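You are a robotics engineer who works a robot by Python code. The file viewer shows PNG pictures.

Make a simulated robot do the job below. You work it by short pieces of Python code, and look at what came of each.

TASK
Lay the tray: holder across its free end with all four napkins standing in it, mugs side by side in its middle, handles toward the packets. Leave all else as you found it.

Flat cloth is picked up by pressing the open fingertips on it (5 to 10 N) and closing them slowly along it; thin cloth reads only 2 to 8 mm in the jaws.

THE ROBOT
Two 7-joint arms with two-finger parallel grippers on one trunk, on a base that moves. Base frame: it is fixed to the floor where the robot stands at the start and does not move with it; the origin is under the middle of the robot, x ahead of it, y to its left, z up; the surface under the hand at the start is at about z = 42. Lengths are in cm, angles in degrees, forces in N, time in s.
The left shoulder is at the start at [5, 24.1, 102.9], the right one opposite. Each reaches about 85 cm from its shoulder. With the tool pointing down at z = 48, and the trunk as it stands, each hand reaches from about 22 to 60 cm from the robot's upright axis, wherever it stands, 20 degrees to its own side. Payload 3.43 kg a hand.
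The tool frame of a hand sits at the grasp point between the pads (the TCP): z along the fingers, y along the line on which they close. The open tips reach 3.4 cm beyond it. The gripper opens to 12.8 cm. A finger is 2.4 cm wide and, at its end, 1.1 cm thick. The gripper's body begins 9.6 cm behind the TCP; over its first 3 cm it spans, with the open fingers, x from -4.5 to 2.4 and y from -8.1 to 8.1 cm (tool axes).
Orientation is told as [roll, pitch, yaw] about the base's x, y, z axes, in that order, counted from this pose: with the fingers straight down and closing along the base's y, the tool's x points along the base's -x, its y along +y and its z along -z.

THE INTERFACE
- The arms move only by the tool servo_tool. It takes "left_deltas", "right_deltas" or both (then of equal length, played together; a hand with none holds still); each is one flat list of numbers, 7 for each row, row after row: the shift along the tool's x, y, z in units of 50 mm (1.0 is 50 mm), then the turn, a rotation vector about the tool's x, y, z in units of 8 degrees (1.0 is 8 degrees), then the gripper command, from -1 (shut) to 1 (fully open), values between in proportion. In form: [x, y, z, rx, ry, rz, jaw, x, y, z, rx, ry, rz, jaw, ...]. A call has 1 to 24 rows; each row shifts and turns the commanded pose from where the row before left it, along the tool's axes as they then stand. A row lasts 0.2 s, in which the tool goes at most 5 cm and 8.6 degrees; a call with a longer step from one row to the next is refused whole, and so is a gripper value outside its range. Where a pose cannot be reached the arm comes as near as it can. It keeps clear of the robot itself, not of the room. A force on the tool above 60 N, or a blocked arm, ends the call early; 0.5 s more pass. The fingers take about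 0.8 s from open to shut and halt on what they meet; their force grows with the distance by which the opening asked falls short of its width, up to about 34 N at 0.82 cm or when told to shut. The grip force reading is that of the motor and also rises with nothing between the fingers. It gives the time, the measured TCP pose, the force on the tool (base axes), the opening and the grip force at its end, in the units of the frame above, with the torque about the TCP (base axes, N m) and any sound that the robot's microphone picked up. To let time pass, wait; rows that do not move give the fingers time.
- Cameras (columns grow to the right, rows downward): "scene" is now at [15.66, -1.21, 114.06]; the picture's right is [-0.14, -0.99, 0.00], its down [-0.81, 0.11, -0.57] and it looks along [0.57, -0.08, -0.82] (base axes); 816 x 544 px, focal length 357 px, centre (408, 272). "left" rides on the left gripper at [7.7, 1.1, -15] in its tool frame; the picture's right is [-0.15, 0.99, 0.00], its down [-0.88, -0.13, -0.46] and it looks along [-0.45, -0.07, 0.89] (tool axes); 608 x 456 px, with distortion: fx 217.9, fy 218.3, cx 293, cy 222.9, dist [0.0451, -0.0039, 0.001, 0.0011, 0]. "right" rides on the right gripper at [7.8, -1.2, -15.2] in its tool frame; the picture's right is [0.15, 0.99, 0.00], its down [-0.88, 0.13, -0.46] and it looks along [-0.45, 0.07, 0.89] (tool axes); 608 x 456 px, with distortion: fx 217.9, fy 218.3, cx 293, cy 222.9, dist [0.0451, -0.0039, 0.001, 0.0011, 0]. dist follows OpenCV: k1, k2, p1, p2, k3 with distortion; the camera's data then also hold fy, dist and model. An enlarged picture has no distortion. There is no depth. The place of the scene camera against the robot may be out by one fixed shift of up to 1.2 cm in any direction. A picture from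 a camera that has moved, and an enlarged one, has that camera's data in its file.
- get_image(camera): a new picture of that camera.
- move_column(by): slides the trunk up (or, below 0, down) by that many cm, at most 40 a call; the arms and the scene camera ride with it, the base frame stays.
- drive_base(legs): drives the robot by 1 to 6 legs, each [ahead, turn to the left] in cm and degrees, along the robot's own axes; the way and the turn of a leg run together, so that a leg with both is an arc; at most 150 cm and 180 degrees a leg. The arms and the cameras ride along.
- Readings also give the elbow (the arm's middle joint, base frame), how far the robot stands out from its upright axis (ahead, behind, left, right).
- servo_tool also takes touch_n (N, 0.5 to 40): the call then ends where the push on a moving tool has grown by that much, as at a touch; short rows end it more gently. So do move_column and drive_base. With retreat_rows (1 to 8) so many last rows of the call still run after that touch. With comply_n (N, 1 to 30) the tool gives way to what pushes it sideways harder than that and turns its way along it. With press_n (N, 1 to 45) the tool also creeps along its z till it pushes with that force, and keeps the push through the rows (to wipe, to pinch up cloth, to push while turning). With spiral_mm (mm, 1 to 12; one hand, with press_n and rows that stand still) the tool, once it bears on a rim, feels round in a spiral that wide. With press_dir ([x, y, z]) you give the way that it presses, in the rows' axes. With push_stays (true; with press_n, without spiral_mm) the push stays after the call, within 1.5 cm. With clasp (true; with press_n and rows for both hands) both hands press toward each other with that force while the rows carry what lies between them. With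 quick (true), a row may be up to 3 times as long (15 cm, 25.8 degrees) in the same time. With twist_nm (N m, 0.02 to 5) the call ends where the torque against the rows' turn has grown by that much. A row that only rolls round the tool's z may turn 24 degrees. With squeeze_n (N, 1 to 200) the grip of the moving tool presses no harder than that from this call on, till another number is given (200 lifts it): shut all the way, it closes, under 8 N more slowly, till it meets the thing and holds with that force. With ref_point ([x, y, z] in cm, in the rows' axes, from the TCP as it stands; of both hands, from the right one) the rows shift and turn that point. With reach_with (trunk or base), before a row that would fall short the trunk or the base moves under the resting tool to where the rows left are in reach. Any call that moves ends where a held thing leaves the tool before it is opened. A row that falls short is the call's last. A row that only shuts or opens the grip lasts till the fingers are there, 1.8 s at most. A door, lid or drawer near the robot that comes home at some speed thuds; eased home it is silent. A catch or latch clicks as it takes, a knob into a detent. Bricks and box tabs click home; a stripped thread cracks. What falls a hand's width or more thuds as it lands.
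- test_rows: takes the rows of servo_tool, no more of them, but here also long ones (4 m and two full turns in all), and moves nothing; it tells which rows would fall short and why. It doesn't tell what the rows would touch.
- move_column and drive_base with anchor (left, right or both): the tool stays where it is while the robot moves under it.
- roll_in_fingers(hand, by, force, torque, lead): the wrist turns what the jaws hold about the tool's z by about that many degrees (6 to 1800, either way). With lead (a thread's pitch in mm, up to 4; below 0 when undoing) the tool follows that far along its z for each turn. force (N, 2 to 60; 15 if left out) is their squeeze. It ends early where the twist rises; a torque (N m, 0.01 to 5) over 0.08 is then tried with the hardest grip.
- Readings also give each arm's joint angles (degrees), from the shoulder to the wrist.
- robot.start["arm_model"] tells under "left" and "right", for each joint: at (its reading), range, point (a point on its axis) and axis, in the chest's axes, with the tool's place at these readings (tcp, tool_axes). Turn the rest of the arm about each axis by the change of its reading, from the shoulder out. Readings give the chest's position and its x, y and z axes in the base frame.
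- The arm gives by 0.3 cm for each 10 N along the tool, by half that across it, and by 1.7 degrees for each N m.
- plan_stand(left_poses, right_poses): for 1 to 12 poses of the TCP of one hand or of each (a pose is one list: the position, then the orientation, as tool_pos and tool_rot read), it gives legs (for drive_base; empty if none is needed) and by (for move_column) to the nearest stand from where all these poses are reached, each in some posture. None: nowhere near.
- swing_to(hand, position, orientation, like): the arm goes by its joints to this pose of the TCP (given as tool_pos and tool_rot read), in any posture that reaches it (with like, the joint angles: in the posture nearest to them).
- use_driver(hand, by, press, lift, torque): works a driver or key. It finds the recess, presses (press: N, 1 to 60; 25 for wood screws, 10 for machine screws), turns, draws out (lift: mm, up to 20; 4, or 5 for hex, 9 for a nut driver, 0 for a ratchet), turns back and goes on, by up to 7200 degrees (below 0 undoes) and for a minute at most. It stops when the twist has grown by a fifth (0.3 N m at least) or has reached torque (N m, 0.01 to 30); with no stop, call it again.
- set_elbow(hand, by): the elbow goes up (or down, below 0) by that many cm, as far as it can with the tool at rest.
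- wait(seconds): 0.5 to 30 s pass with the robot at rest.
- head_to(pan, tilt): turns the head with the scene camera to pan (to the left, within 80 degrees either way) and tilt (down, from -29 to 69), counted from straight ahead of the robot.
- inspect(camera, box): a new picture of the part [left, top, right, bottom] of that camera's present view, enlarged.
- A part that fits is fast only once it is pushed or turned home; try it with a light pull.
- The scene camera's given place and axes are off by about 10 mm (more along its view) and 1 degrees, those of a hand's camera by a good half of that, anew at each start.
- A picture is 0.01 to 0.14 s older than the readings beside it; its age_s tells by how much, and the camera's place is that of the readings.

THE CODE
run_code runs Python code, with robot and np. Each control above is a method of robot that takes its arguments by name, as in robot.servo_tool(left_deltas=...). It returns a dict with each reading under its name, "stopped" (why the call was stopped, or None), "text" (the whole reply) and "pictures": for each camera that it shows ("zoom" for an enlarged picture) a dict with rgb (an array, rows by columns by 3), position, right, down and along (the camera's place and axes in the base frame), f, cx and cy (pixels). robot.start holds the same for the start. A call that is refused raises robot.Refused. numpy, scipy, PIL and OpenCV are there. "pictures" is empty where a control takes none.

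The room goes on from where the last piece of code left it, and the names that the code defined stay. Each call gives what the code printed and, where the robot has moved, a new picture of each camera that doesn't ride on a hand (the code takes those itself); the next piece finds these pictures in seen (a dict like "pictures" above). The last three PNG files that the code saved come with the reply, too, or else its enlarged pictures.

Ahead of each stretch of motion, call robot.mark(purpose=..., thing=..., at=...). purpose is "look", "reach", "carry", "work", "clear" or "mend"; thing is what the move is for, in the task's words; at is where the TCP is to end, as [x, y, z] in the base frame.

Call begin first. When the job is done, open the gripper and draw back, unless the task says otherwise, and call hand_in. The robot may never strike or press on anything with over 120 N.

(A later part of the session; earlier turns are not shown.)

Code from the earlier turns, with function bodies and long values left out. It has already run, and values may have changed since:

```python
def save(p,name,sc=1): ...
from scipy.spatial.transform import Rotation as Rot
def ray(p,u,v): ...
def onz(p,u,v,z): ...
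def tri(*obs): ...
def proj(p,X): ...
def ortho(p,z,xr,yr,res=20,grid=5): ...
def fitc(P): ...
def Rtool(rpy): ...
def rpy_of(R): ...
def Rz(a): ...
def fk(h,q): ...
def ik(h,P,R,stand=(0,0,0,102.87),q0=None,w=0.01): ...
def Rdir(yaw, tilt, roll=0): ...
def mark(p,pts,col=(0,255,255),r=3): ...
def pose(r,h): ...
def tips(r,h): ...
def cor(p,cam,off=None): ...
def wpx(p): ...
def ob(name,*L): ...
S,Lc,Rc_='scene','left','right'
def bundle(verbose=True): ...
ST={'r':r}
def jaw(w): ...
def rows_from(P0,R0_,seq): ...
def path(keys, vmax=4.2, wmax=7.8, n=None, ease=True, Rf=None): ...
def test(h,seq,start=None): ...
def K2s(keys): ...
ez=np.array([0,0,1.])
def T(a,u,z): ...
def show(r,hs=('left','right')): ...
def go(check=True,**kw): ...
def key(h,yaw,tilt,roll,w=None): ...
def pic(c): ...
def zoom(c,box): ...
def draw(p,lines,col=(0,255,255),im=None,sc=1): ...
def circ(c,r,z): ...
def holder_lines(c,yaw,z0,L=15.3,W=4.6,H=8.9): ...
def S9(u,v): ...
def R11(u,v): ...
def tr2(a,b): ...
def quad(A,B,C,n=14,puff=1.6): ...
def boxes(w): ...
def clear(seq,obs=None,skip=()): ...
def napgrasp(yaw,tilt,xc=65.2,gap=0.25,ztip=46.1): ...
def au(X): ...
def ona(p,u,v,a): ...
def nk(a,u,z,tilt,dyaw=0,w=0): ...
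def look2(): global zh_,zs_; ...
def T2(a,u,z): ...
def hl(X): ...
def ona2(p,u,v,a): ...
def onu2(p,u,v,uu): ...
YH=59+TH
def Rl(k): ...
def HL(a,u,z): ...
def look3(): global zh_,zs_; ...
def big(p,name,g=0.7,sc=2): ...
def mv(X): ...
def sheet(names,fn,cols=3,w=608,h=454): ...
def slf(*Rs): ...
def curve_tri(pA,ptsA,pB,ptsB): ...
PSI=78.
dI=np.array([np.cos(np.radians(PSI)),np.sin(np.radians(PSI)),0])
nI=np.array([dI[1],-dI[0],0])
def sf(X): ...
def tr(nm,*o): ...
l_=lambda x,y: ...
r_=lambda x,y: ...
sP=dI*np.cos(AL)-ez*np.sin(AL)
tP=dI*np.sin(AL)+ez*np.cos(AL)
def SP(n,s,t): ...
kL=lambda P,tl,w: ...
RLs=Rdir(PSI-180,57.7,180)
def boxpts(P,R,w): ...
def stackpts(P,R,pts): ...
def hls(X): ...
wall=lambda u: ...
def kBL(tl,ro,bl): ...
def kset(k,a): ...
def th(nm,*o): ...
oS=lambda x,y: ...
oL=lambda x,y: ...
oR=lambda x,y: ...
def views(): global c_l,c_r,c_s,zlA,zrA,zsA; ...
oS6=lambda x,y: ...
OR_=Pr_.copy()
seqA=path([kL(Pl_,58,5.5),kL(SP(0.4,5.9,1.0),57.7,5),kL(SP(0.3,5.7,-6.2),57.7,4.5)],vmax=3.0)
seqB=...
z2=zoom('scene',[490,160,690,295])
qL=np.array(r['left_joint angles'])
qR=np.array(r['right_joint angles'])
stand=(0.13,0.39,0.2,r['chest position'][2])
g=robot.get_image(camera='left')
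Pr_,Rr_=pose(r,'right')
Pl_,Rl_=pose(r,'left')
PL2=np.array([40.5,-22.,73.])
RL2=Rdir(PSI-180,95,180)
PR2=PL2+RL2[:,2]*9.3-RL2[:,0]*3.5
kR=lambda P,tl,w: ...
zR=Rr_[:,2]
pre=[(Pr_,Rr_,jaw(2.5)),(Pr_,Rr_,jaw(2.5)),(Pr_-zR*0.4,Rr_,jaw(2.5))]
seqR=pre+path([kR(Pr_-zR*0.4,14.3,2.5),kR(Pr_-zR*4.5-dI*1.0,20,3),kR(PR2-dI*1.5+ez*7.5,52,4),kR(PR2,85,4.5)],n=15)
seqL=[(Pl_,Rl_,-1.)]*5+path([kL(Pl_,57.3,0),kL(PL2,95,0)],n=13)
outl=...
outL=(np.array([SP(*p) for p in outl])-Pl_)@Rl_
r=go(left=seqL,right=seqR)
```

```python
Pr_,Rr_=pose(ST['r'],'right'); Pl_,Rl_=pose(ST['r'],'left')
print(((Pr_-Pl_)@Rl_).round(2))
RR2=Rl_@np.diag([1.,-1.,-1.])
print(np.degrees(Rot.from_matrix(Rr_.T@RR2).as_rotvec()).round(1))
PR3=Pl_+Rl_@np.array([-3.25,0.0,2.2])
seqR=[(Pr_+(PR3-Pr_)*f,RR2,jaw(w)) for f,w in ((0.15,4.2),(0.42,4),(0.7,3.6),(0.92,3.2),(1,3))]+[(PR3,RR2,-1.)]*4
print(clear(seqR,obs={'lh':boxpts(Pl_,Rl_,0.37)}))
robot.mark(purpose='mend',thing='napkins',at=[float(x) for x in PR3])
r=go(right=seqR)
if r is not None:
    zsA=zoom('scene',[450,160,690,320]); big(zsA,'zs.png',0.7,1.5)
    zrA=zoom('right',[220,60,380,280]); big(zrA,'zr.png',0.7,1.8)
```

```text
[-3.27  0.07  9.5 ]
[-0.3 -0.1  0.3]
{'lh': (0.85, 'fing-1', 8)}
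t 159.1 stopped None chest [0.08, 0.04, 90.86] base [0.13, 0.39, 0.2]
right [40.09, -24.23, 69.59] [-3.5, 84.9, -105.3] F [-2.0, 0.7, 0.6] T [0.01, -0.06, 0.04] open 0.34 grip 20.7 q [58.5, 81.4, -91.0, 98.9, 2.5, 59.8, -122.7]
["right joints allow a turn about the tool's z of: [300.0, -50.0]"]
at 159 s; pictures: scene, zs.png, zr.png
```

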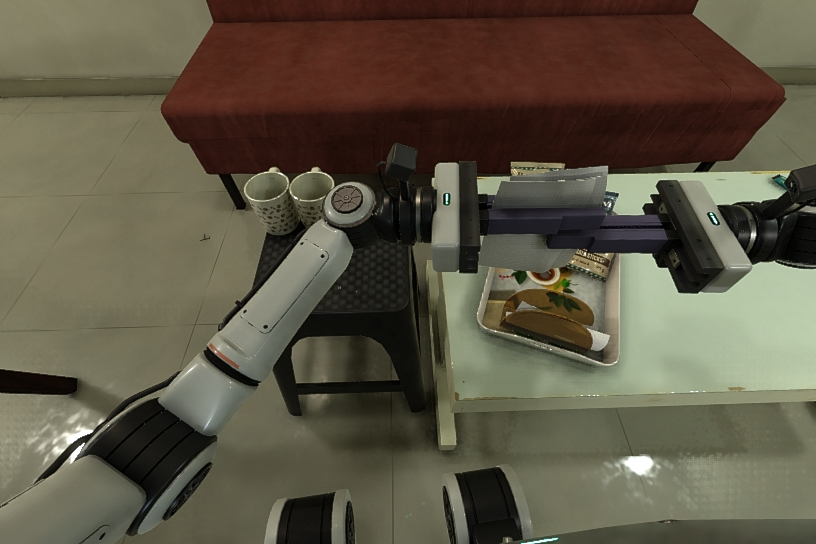

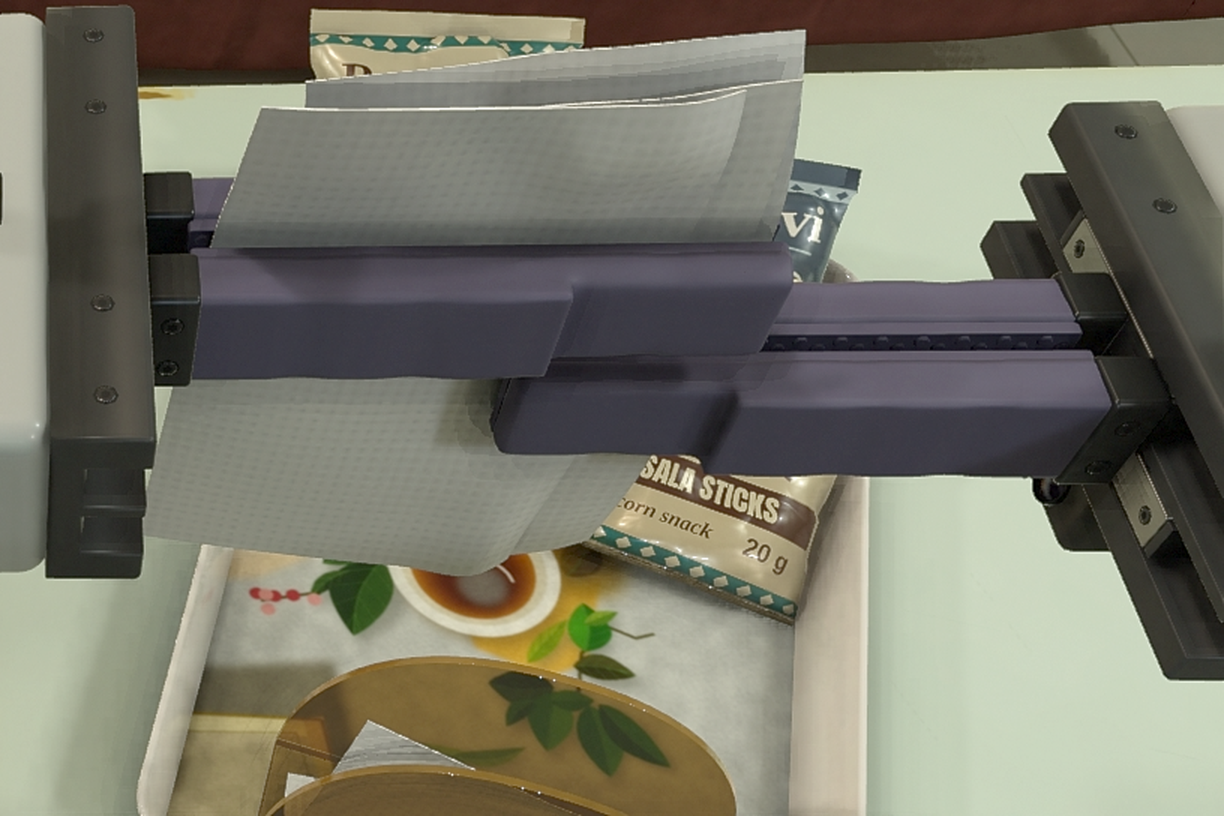

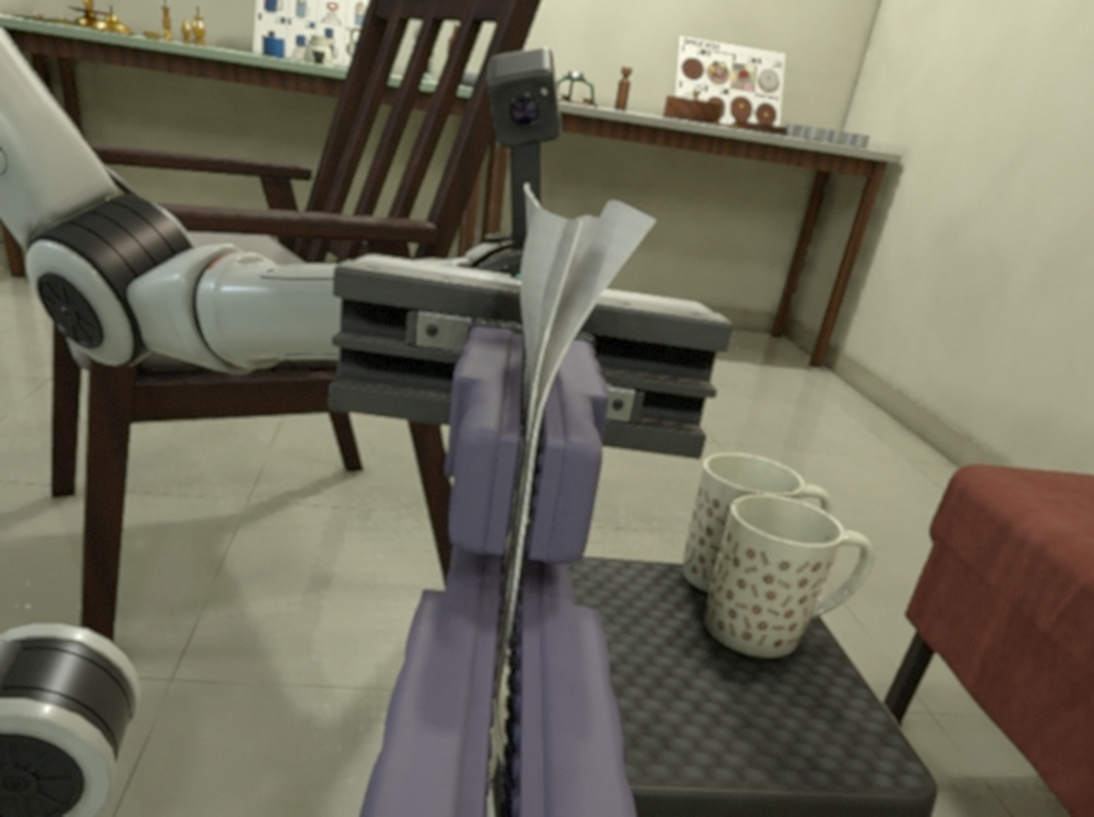

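```python
Pr_,Rr_=pose(ST['r'],'right'); Pl_,Rl_=pose(ST['r'],'left')
outR=((Pl_+outL@Rl_.T)-Pr_)@Rr_
zL=Rl_[:,2]
PW=HL(0.5,-17,27)
preL=[(Pl_,Rl_,jaw(4)),(Pl_,Rl_,jaw(4)),(Pl_-zL*0.5,Rl_,jaw(4))]
PLp=HL(-0.9,12.5,13.2)
seqL=preL+path([kL(Pl_-zL*0.5,95,4),kL(Pl_-zL*10,93,4),list(HL(-3,18,23))+[-106,72,180,3.5],list(PLp)+[-110,52,180,3]],n=16)
seqR=[(Pr_,Rr_,-1.)]*4+path([kR(Pr_,85,0),kR(Pr_-dI*6,80,0),list(PW)+[YH+3,2,180,0]],n=15)
for sl,sr in list(zip(seqL,seqR))[3:]:
    c_=clear([sl],obs={'rh':boxpts(sr[0],sr[1],0.3),'np':sr[0]+outR@sr[1].T}); print(c_['rh'][0],c_['np'][0],end=' | ')
print(clear(seqR),clear(seqL)); print(hls(seqR[-1][0]+outR@seqR[-1][1].T)[[0,12,24,36]].round(1))
robot.mark(purpose='mend',thing='napkins',at=[float(x) for x in PLp])
r=go(left=seqL,right=seqR)
if r is not None:
    zsA=zoom('scene',[480,200,790,380]); big(zsA,'zs.png',0.7,1.6)
    pl=pic('left'); big(pl,'l.png',0.7,1.8)
    zrA=zoom('right',[200,110,400,300]); big(zrA,'zr.png',0.7,1.6)
```

```text
1.15 1.93 | 1.6 1.72 | 6.26 1.57 | 11.99 4.73 | 16.68 8.44 | 19.5 10.54 | 21.67 12.37 | 23.5 14.01 | 25.1 15.5 | 26.46 16.83 | 27.27 17.66 | 27.53 17.98 | 27.52 18.06 | 27.4 18.06 | 25.75 18.06 | 24.52 18.08 | {'packets': (21.47, 'body', 3), 'rim': (18.68, 'body', 0), 'table': (23.61, 'tip-1', 16), 'stool': (28.0, 'tip+1', 3), 'holder': (15.18, 'body', 3), 'mugs': (39.08, 'tip+1', 0)} {'packets': (17.38, 'tip-1', 18), 'rim': (6.35, 'tip+1', 18), 'table': (10.26, 'tip+1', 18), 'stool': (12.21, 'body', 18), 'holder': (5.8, 'tip+1', 18), 'mugs': (13.28, 'body', 13)}
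[[  0.   -8.1  17.6]
 [  0.9 -23.6  15.8]
 [  0.9 -24.1  28.8]
 [  0.7  -8.5  28.1]]
t 163.9 stopped None chest [0.08, 0.01, 90.76] base [0.13, 0.39, 0.2]
left [45.64, -17.56, 55.41] [0.2, 52.0, 69.9] F [0.5, -0.9, 0.2] T [0.01, 0.0, 0.02] open 3.1 grip 0.0 q [51.6, -4.9, -57.2, 50.3, 89.0, -70.1, 103.9]
right [33.93, -44.87, 69.27] [0.0, 1.8, -113.7] F [0.1, 0.2, 0.2] T [-0.04, 0.04, 0.03] open 0.34 grip 20.5 q [63.1, 93.9, -60.2, 116.0, -85.9, 90.7, -43.6]
["left joints allow a turn about the tool's z of: [270.0, -70.0]", "right joints allow a turn about the tool's z of: [210.0, -120.0]"]
at 164 s; pictures: scene, zs.png, l.png, zr.png
```

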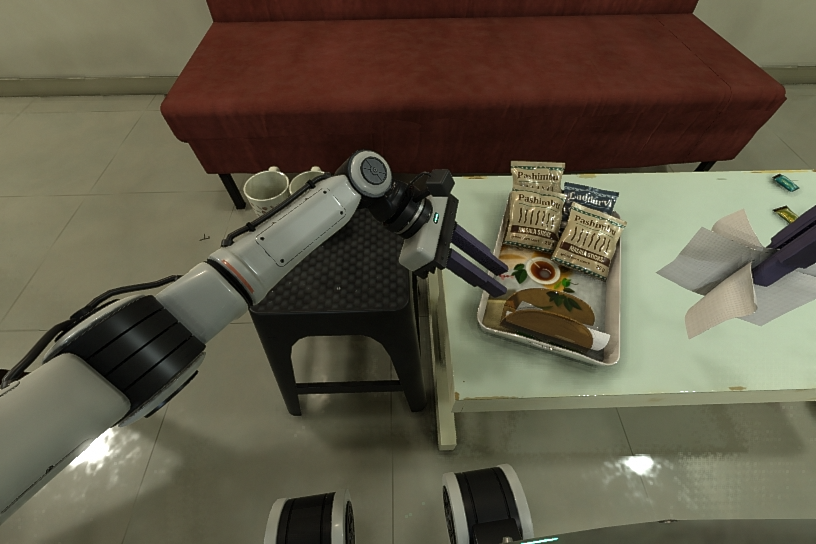

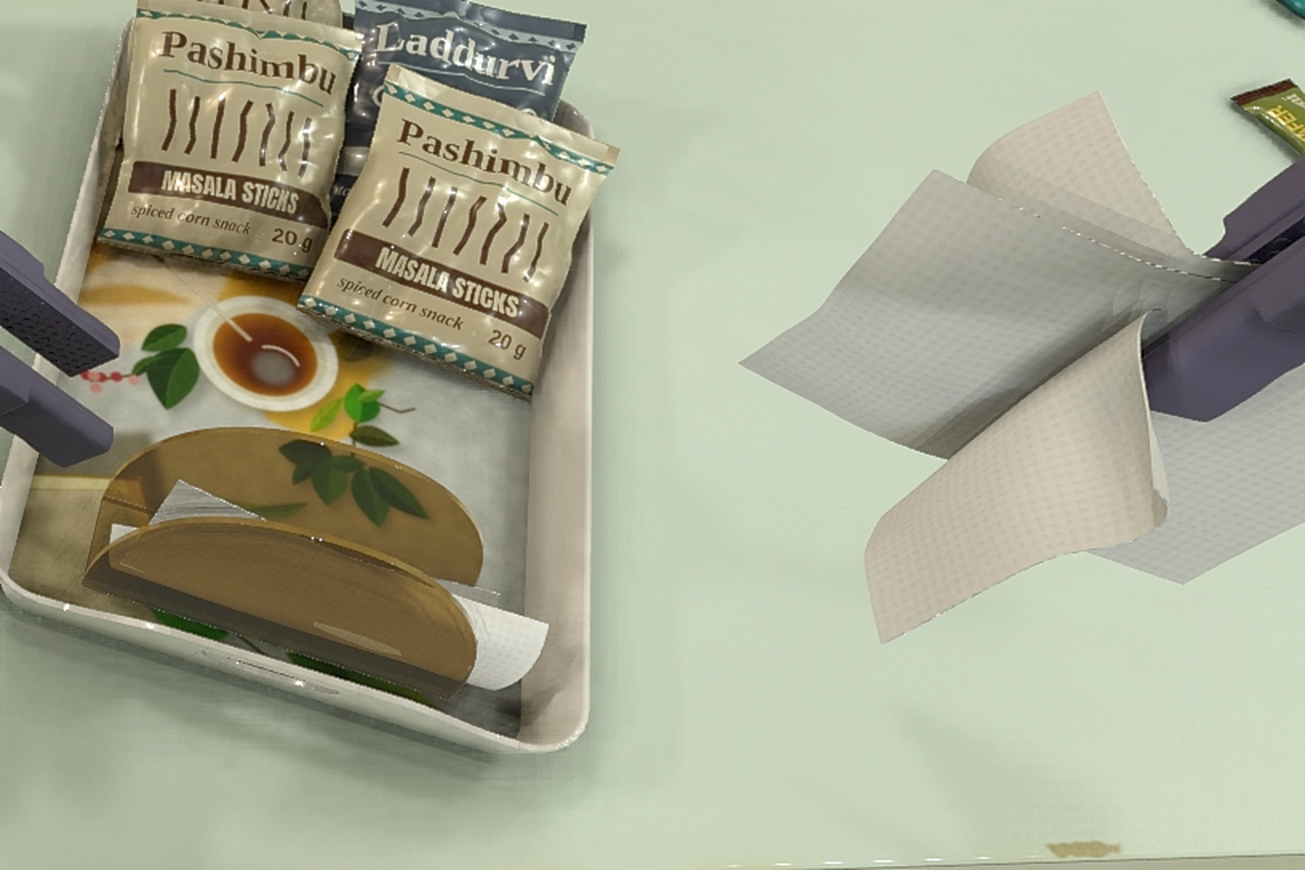

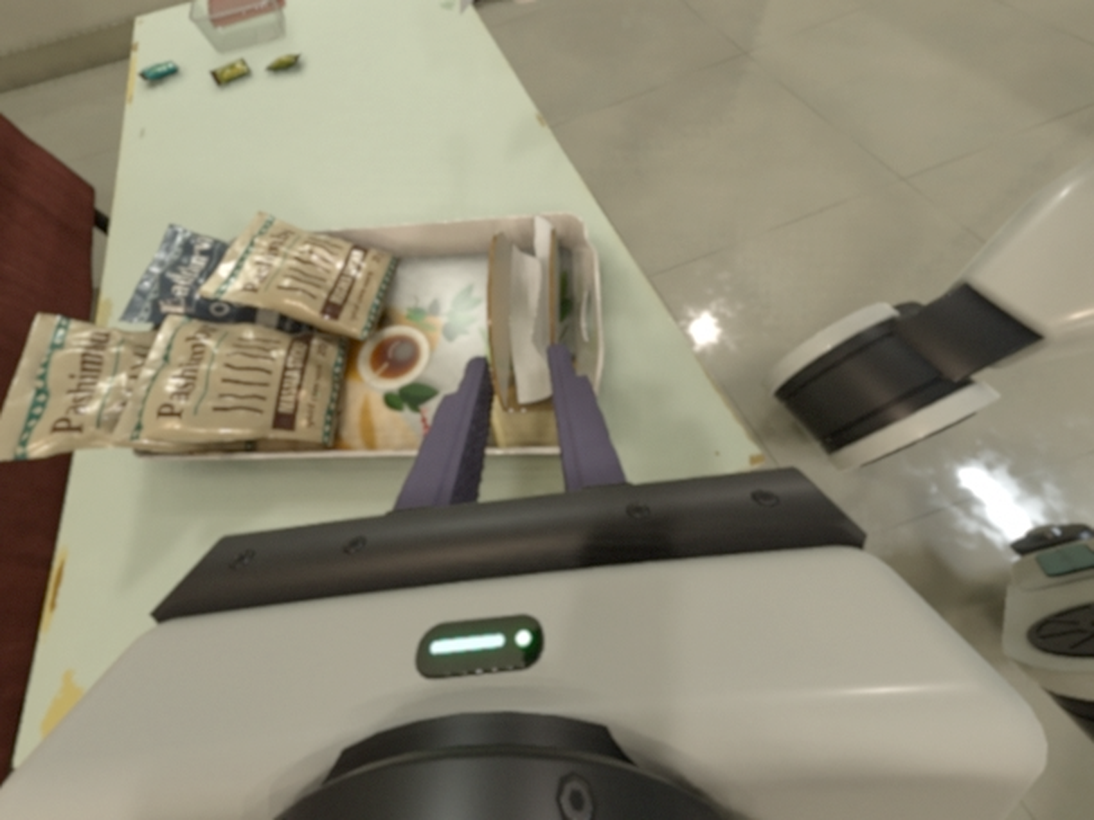

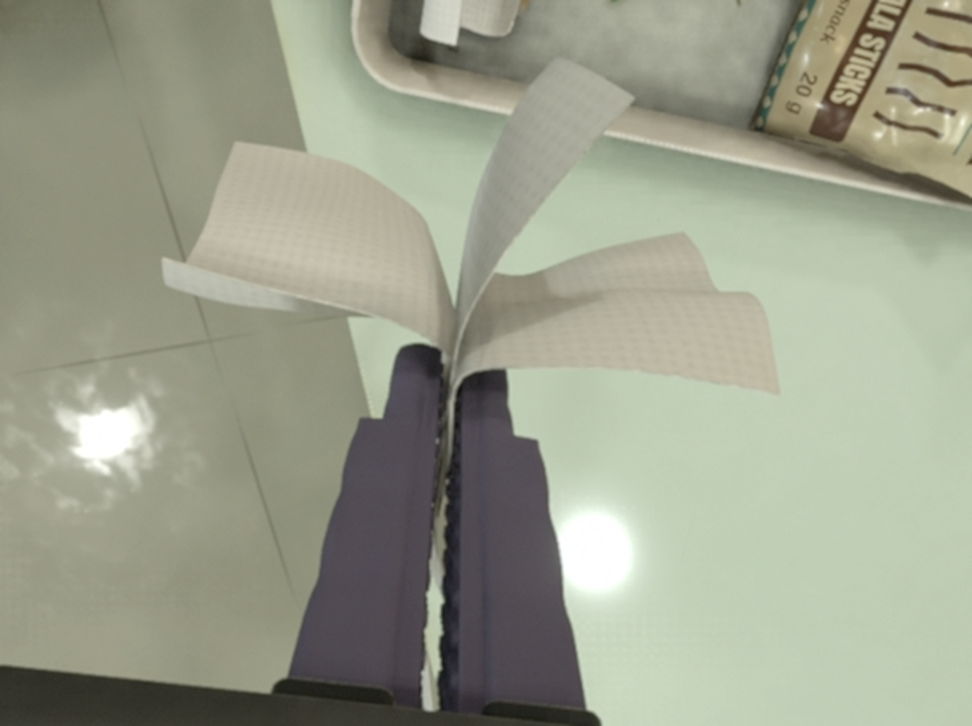

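```python
zsA=zoom('scene',[630,190,816,345]); big(zsA,'zs.png',0.7,1.5)
zrA=zoom('right',[200,110,400,300]); big(zrA,'zr.png',0.7,1.6)
zlA=zoom('left',[270,110,330,240]); big(zlA,'zl.png',0.7,2)
```

```text
at 164 s; pictures: zs.png, zr.png, zl.png
```

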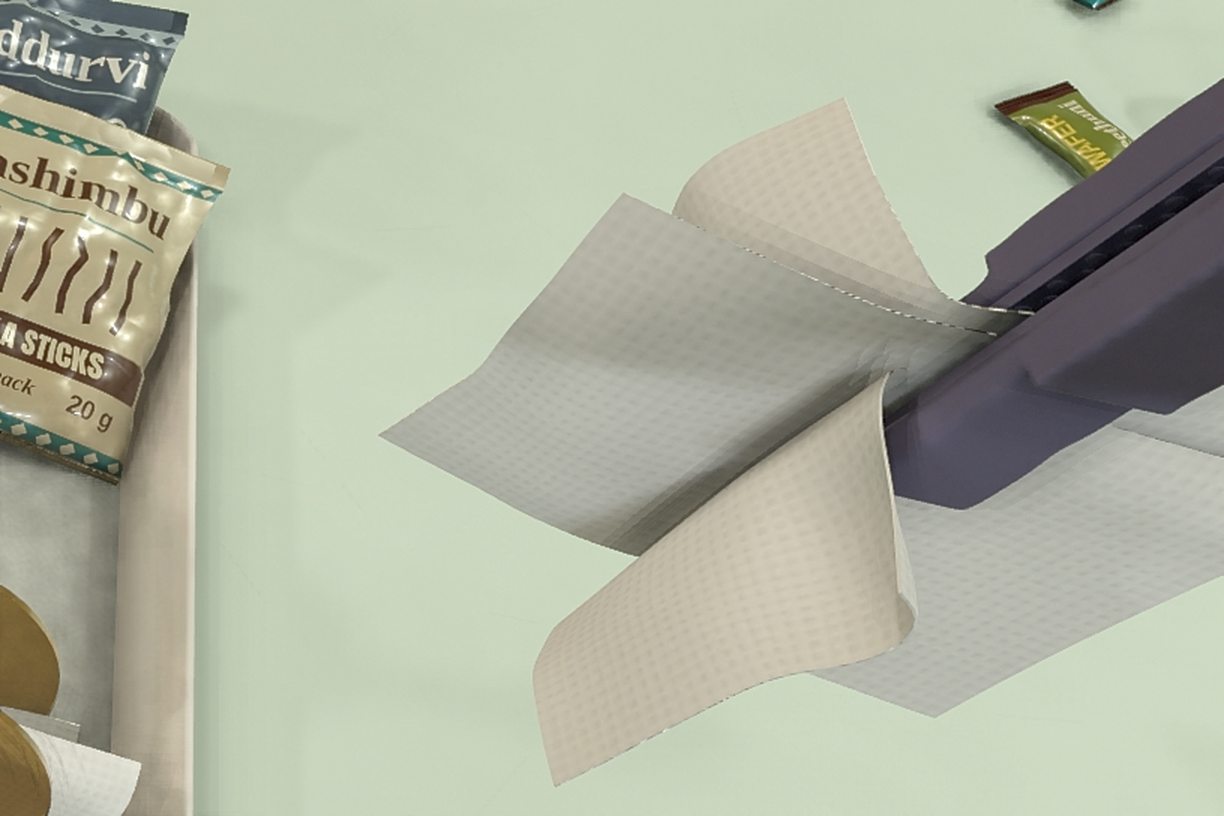

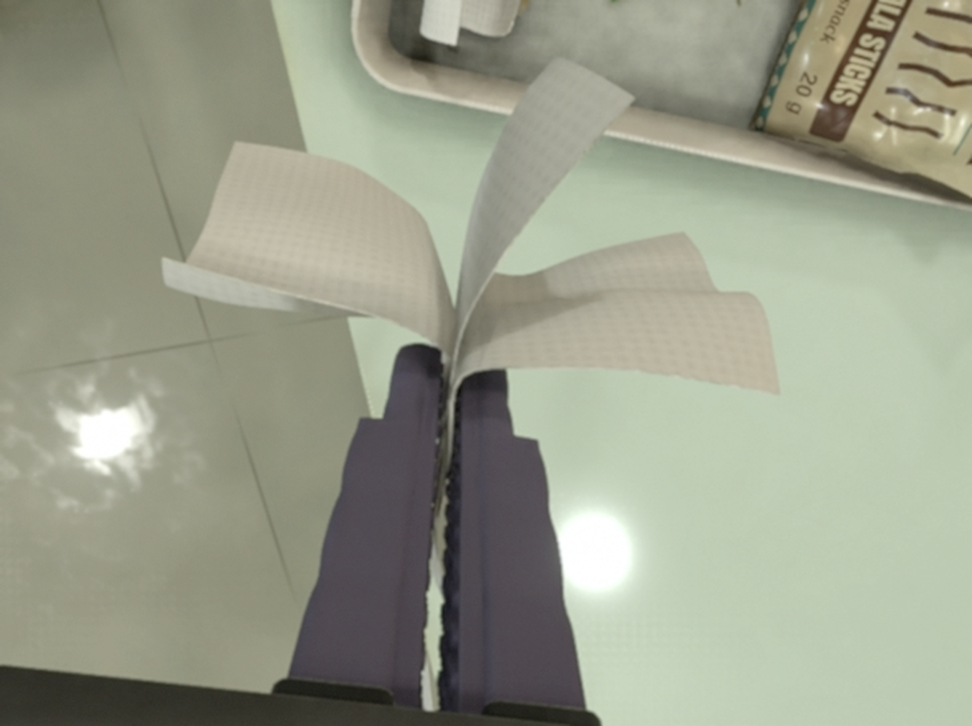

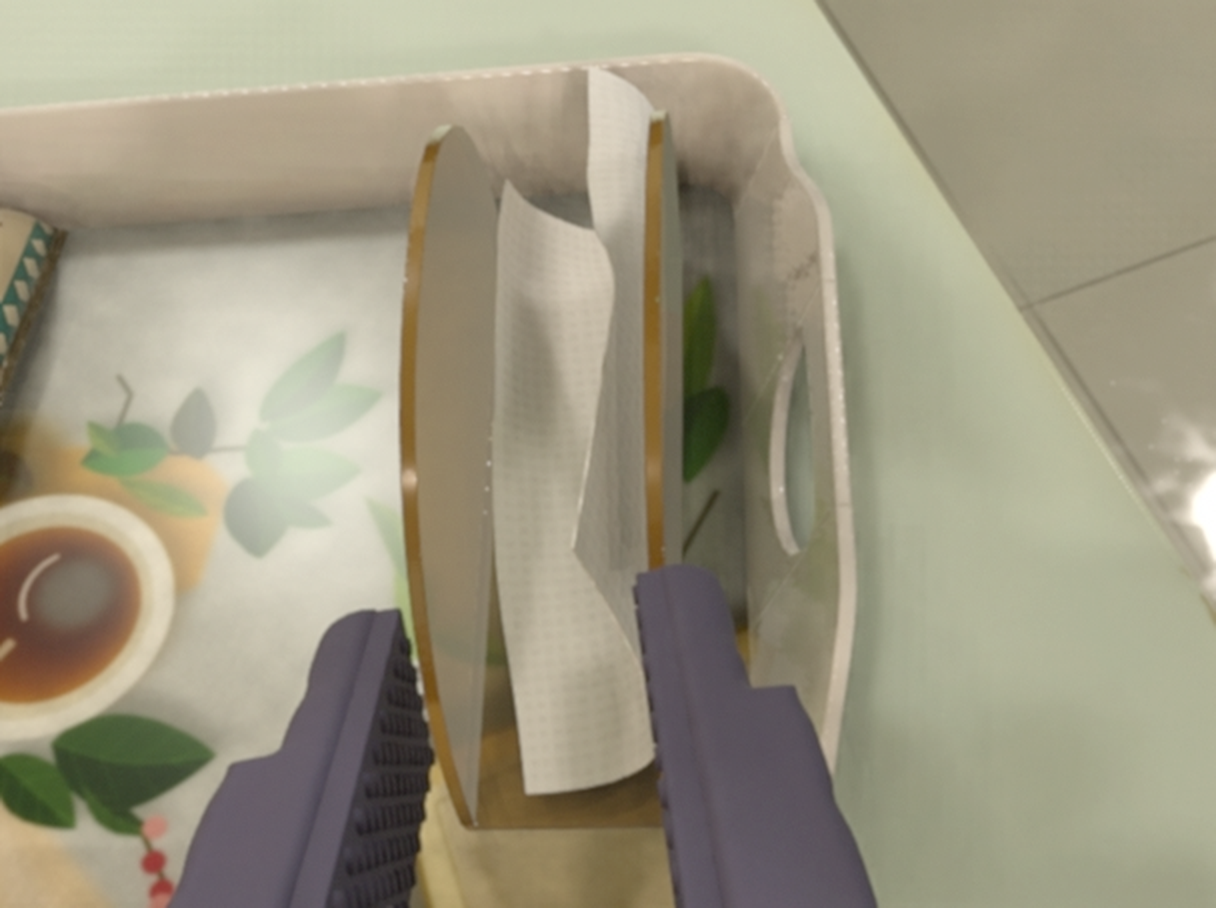

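```python
c_s=cor(zsA,S); c_r=cor(zrA,Rc_); c_l=cor(zlA,Lc)
Pr_,Rr_=pose(ST['r'],'right'); print(Rr_.round(2))
def tt(nm,*o):
    X,e=tri(*o); print(nm,'tool',((X-Pr_)@Rr_).round(2),e); return X
tt('n2 top',oS(897,592),oR(163,260)); tt('n2 top apex',oS(916,620),oR(165,287))
tt('n2 bot',oS(555,787),oR(237,142))
tt('n3 top',oS(624,193),oR(634,96)); tt('n3 bot',oS(378,435),oR(558,58))
tt('n4 top',oS(844,98),oR(779,393)); tt('n4 apex',oS(680,195),oR(758,297))
for zz in (7,8,9):
    o,d=ray(c_r,684/1.6,233/1.6); X=o+d*((zz-(o-Pr_)@Rr_[:,2])/(d@Rr_[:,2])); print('n4 bot',((X-Pr_)@Rr_).round(1))
o,d=ray(c_s,935/1.5,716/1.5); X=o+d*((0-(o-Pr_)@Rr_[:,1])/(d@Rr_[:,1])); print('n2 far corner',((X-Pr_)@Rr_).round(1))
zs2_=zoom('scene',[495,290,625,365]); c2_=cor(zs2_,S); big(zs2_,'zs.png',0.6,1.6)
print([hl(onu2(c_l,574/2,545/2,uu)) for uu in (5.3,5.6,5.9)])
```

```text
[[ 0.4   0.92  0.01]
 [ 0.92 -0.4   0.03]
 [ 0.03  0.   -1.  ]]
n2 top tool [ 3.28 -6.33  0.76] [0.01, 0.01]
n2 top apex tool [ 2.55 -6.47  1.3 ] [0.02, 0.02]
n2 bot tool [ 4.26 -6.95  9.36] [0.03, 0.03]
n3 top tool [ 7.72  2.09 -0.42] [0.01, 0.01]
n3 bot tool [7.81 1.65 8.44] [0.03, 0.03]
n4 top tool [ 2.95  5.95 -1.13] [0.0, 0.0]
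n4 apex tool [3.61 6.53 2.88] [0.09, 0.09]
n4 bot [4.1 5.7 7. ]
n4 bot [3.8 6.  8. ]
n4 bot [3.6 6.3 9. ]
n2 far corner [-7.7  0.  12.1]
[array([-0.86,  5.3 ,  7.55]), array([-0.91,  5.6 ,  7.99]), array([-0.96,  5.9 ,  8.44])]
at 164 s; pictures: zs.png
```

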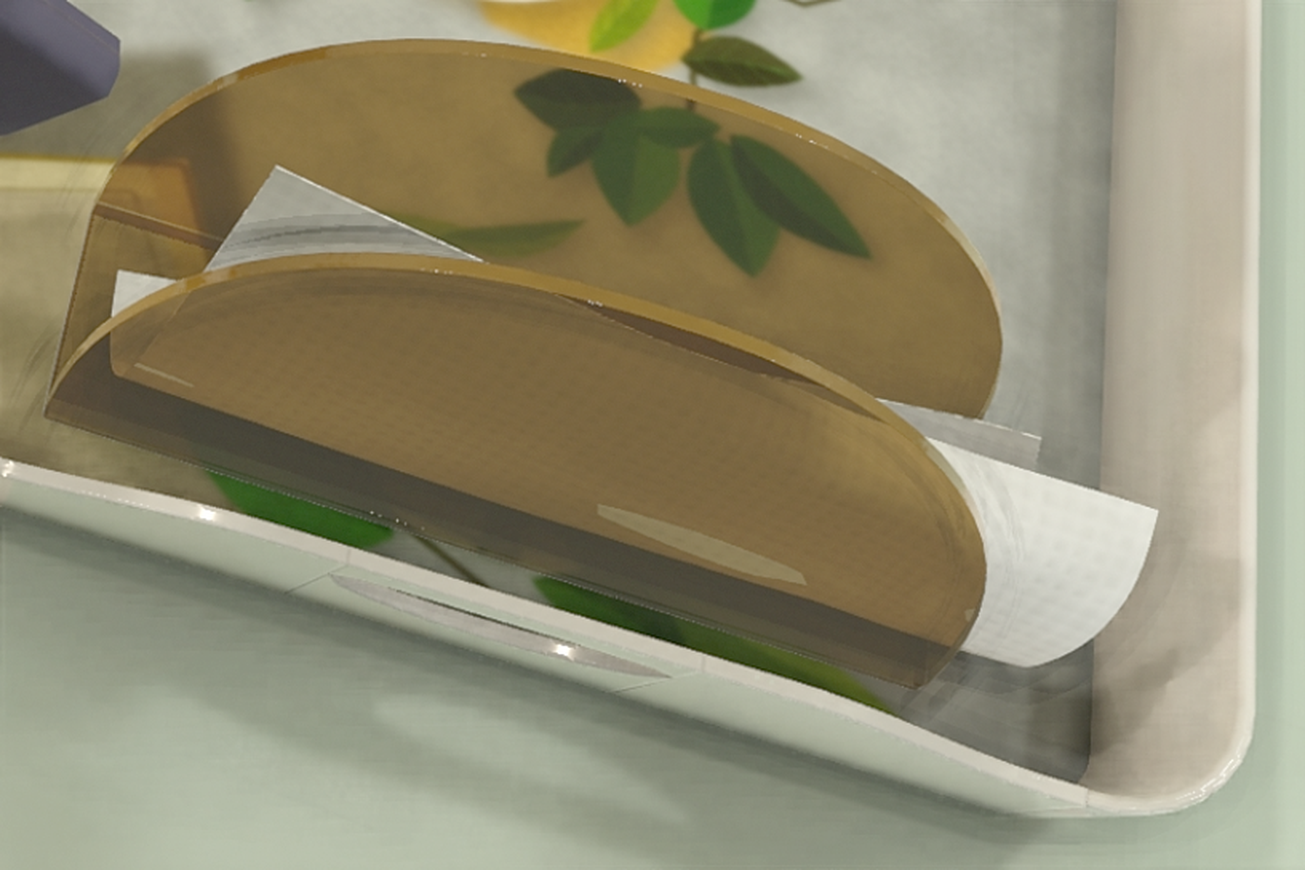

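```python
Pr_,Rr_=pose(ST['r'],'right'); Pl_,Rl_=pose(ST['r'],'left')
OW=np.array([39.5,-30.,70.])      # root of the wings, at the right TCP's height
def kW(phi):
    R=Rdir(PSI+phi,0,180); return list(OW-R[:,0]*1.5)+[PSI+phi,0,180,0]
def kF(face,tip,w,dz=-4.4): return kL(OW+nI*(face+w/2)+dI*(tip+3.4)+ez*dz,90,w)
NI=18
seqR=path([list(Pr_)+[YH+3,1.8,180,0],kW(-80)],n=12); seqR+=[seqR[-1]]*(NI-12)
seqL=path([list(Pl_)+[-110,52,180,3.1],kF(-0.8,15,8,-5.5)[:4]+[82,180,8],kF(-0.7,9,9),kF(-0.7,2.4,9)],n=NI)
wing=np.vstack([np.linspace(a,b,8) for a,b in (([1.3,-0.5,0.5],[2.6,-6.5,1.3]),([3,-0.7,9],[4.3,-7,9.4]),([2.6,-6.5,1.3],[4.3,-7,9.4]),([7.7,2.1,-0.4],[7.8,1.65,8.4]),([3,6,-1.1],[3.8,6.3,8]))])
for sl,sr in list(zip(seqL,seqR))[6:]:
    c_=clear([sl],obs={'rh':boxpts(sr[0],sr[1],0.3),'np':sr[0]+wing@sr[1].T}); print(c_['rh'][0],c_['np'][0],end=' | ')
print(clear(seqR),clear(seqL))
robot.mark(purpose='mend',thing='napkins',at=[float(x) for x in seqR[-1][0]])
r=go(left=seqL,right=seqR)
def views2():
    global zsA,zlA,zrA,c_s,c_l,c_r
    zsA=zoom('scene',[490,160,730,320]); big(zsA,'zs.png',0.7,1.5)
    zlA=zoom('left',[200,110,380,280]); big(zlA,'zl.png',0.7,1.6)
    zrA=zoom('right',[200,110,400,300]); big(zrA,'zr.png',0.7,1.6)
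    c_s=cor(zsA,S); c_l=cor(zlA,Lc); c_r=cor(zrA,Rc_)
if r is not None: views2()
```

```text
19.62 12.96 | 18.15 11.73 | 16.61 10.52 | 14.97 9.28 | 12.5 7.13 | 10.24 5.04 | 8.49 3.3 | 6.83 1.66 | 5.08 1.01 | 3.24 1.03 | 1.87 1.08 | 1.24 1.11 | {'packets': (25.4, 'tip+1', 3), 'rim': (19.17, 'tip-1', 7), 'table': (23.87, 'tip+1', 0), 'stool': (32.38, 'tip-1', 11), 'holder': (15.31, 'tip-1', 10), 'mugs': (45.8, 'body', 11)} {'packets': (17.9, 'tip-1', 0), 'rim': (7.13, 'tip+1', 0), 'table': (11.02, 'tip+1', 0), 'stool': (12.53, 'body', 0), 'holder': (6.71, 'tip+1', 0), 'mugs': (10.09, 'wrist', 12)}
t 168.5 stopped None chest [0.08, 0.02, 90.74] base [0.13, 0.39, 0.2]
left [44.26, -25.22, 65.39] [-106.1, 89.9, -28.0] F [0.3, -0.7, 0.5] T [0.02, 0.0, 0.02] open 8.99 grip 0.1 q [39.7, -12.8, -40.1, 48.8, 107.7, -63.5, 87.0]
right [37.96, -29.87, 69.99] [-0.1, 0.1, 178.2] F [0.0, 1.0, 0.8] T [0.0, 0.01, 0.08] open 0.34 grip 20.5 q [73.9, 67.4, -65.6, 121.0, -90.5, 101.2, 54.1]
["left joints allow a turn about the tool's z of: [260.0, -90.0]", "right joints allow a turn about the tool's z of: [110.0, -220.0]"]
at 168 s; pictures: scene, zs.png, zl.png, zr.png
```

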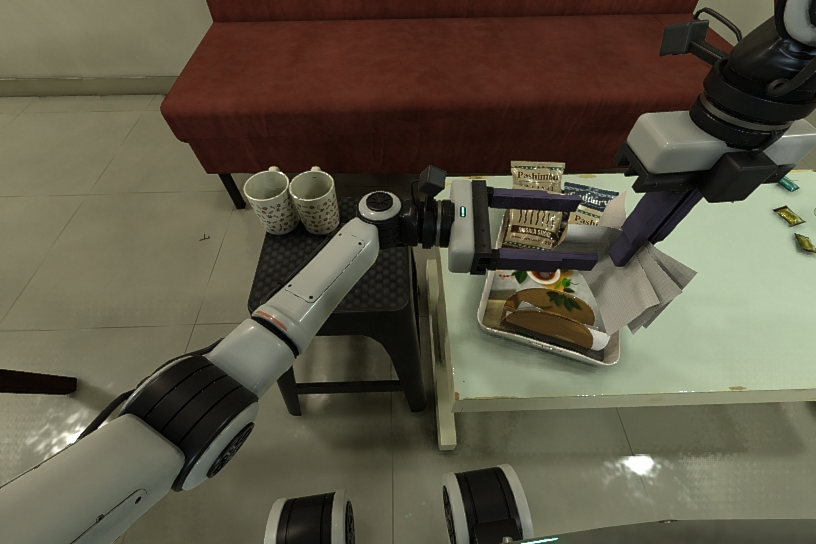

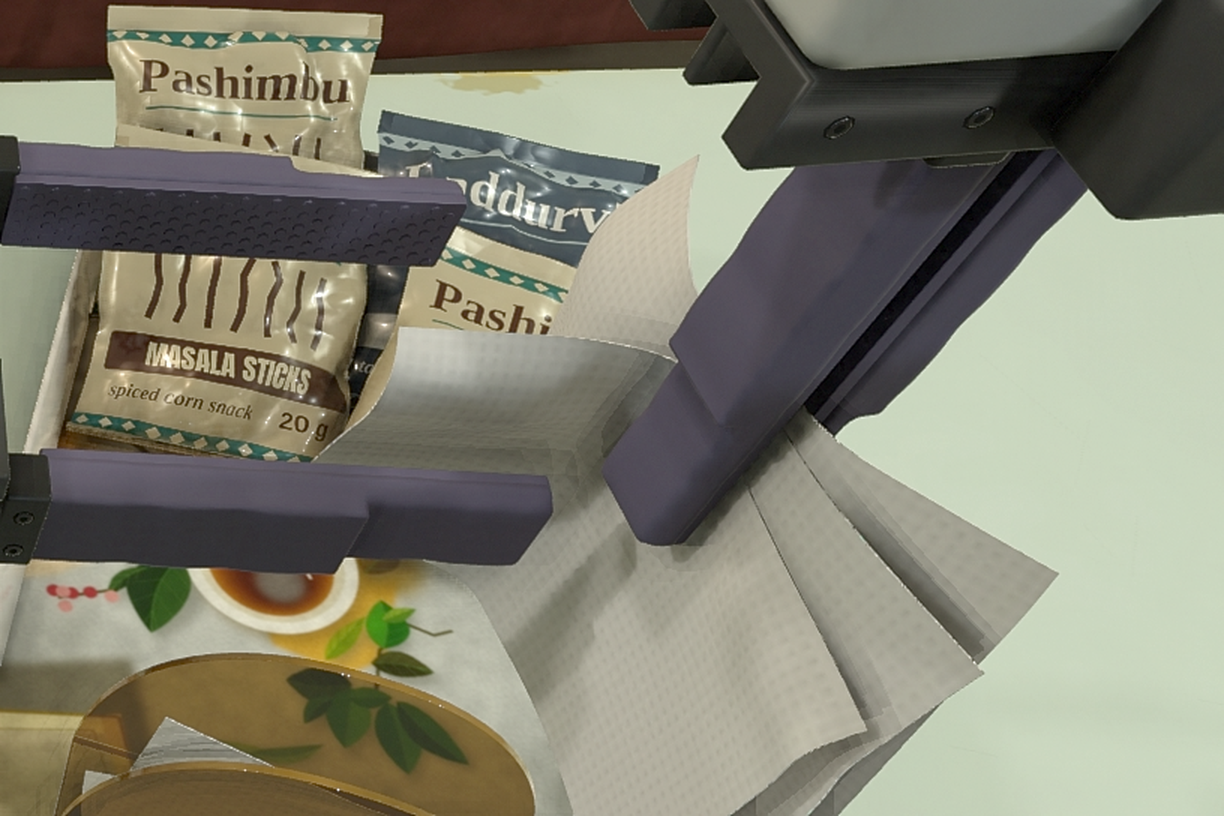

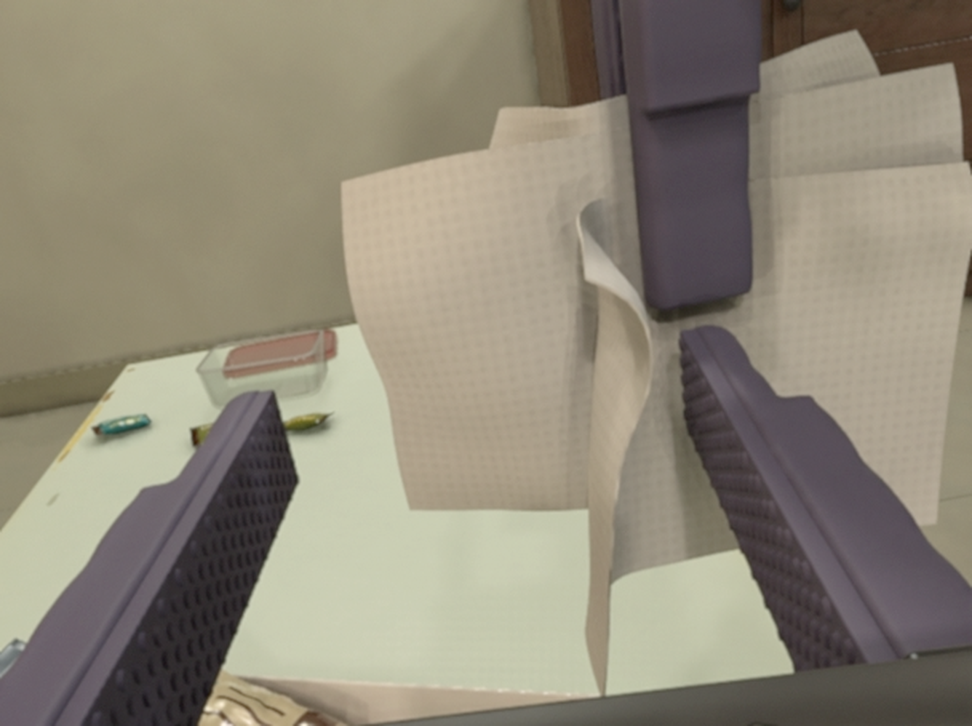

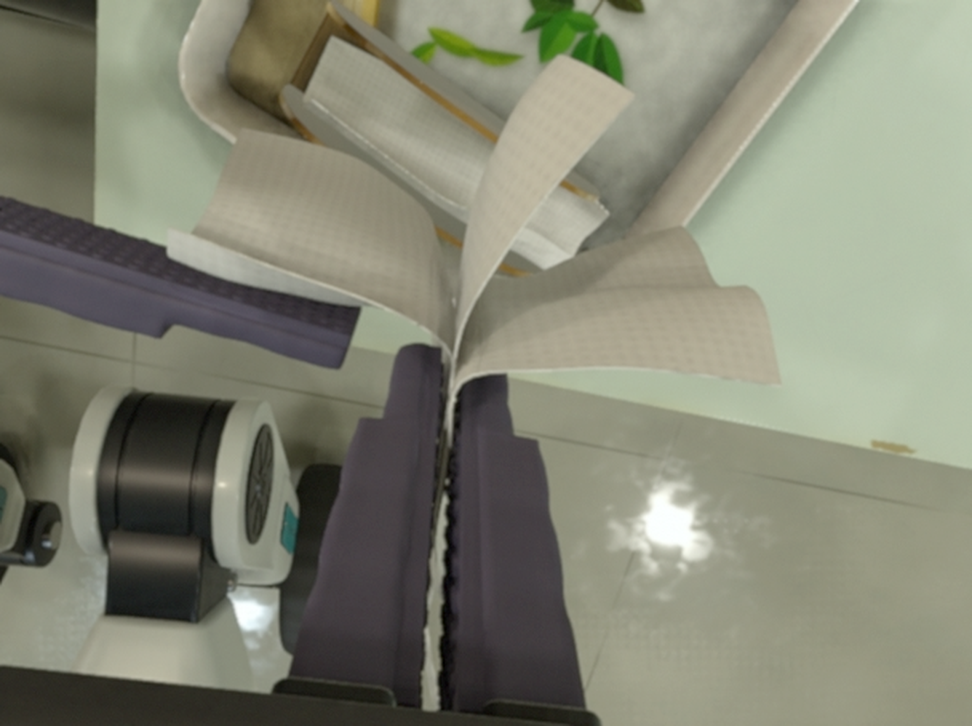

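```python
Pr_,Rr_=pose(ST['r'],'right'); Pl_,Rl_=pose(ST['r'],'left')
NI=19
seqR=path([kW(p_) for p_ in np.linspace(-80,50,14)],n=NI)
seqL=path([list(Pl_)+[PSI-180,90,180,9],kF(-0.1,3.0,9),kF(0.0,3.2,9)],n=NI)
print([clear([sl],obs={'rh':boxpts(sr[0],sr[1],0.3)})['rh'][0] for sl,sr in zip(seqL,seqR)])
robot.mark(purpose='mend',thing='napkins',at=[float(x) for x in seqR[-1][0]])
r=go(left=seqL,right=seqR)
if r is not None: views2()
```

```text
[1.17, 1.27, 1.42, 1.59, 1.77, 1.97, 2.17, 2.39, 2.6, 2.82, 3.04, 3.17, 3.18, 3.14, 3.04, 2.91, 2.79, 2.69, 2.65]
t 172.6 stopped None chest [0.08, 0.03, 90.88] base [0.13, 0.39, 0.2]
left [45.24, -24.47, 65.79] [-89.2, 89.9, -10.9] F [0.8, 0.3, 0.6] T [0.0, 0.02, 0.0] open 8.99 grip 0.0 q [41.4, -12.2, -40.5, 47.0, 109.6, -64.2, 86.3]
right [40.28, -31.2, 69.92] [-0.2, -0.1, -52.2] F [0.1, 0.3, -0.8] T [-0.03, 0.01, -0.02] open 0.34 grip 20.5 q [74.2, 65.6, -66.1, 115.0, -92.0, 101.4, -79.9]
["left joints allow a turn about the tool's z of: [230.0, -90.0]", "right joints allow a turn about the tool's z of: [250.0, -90.0]"]
at 173 s; pictures: scene, zs.png, zl.png, zr.png
```

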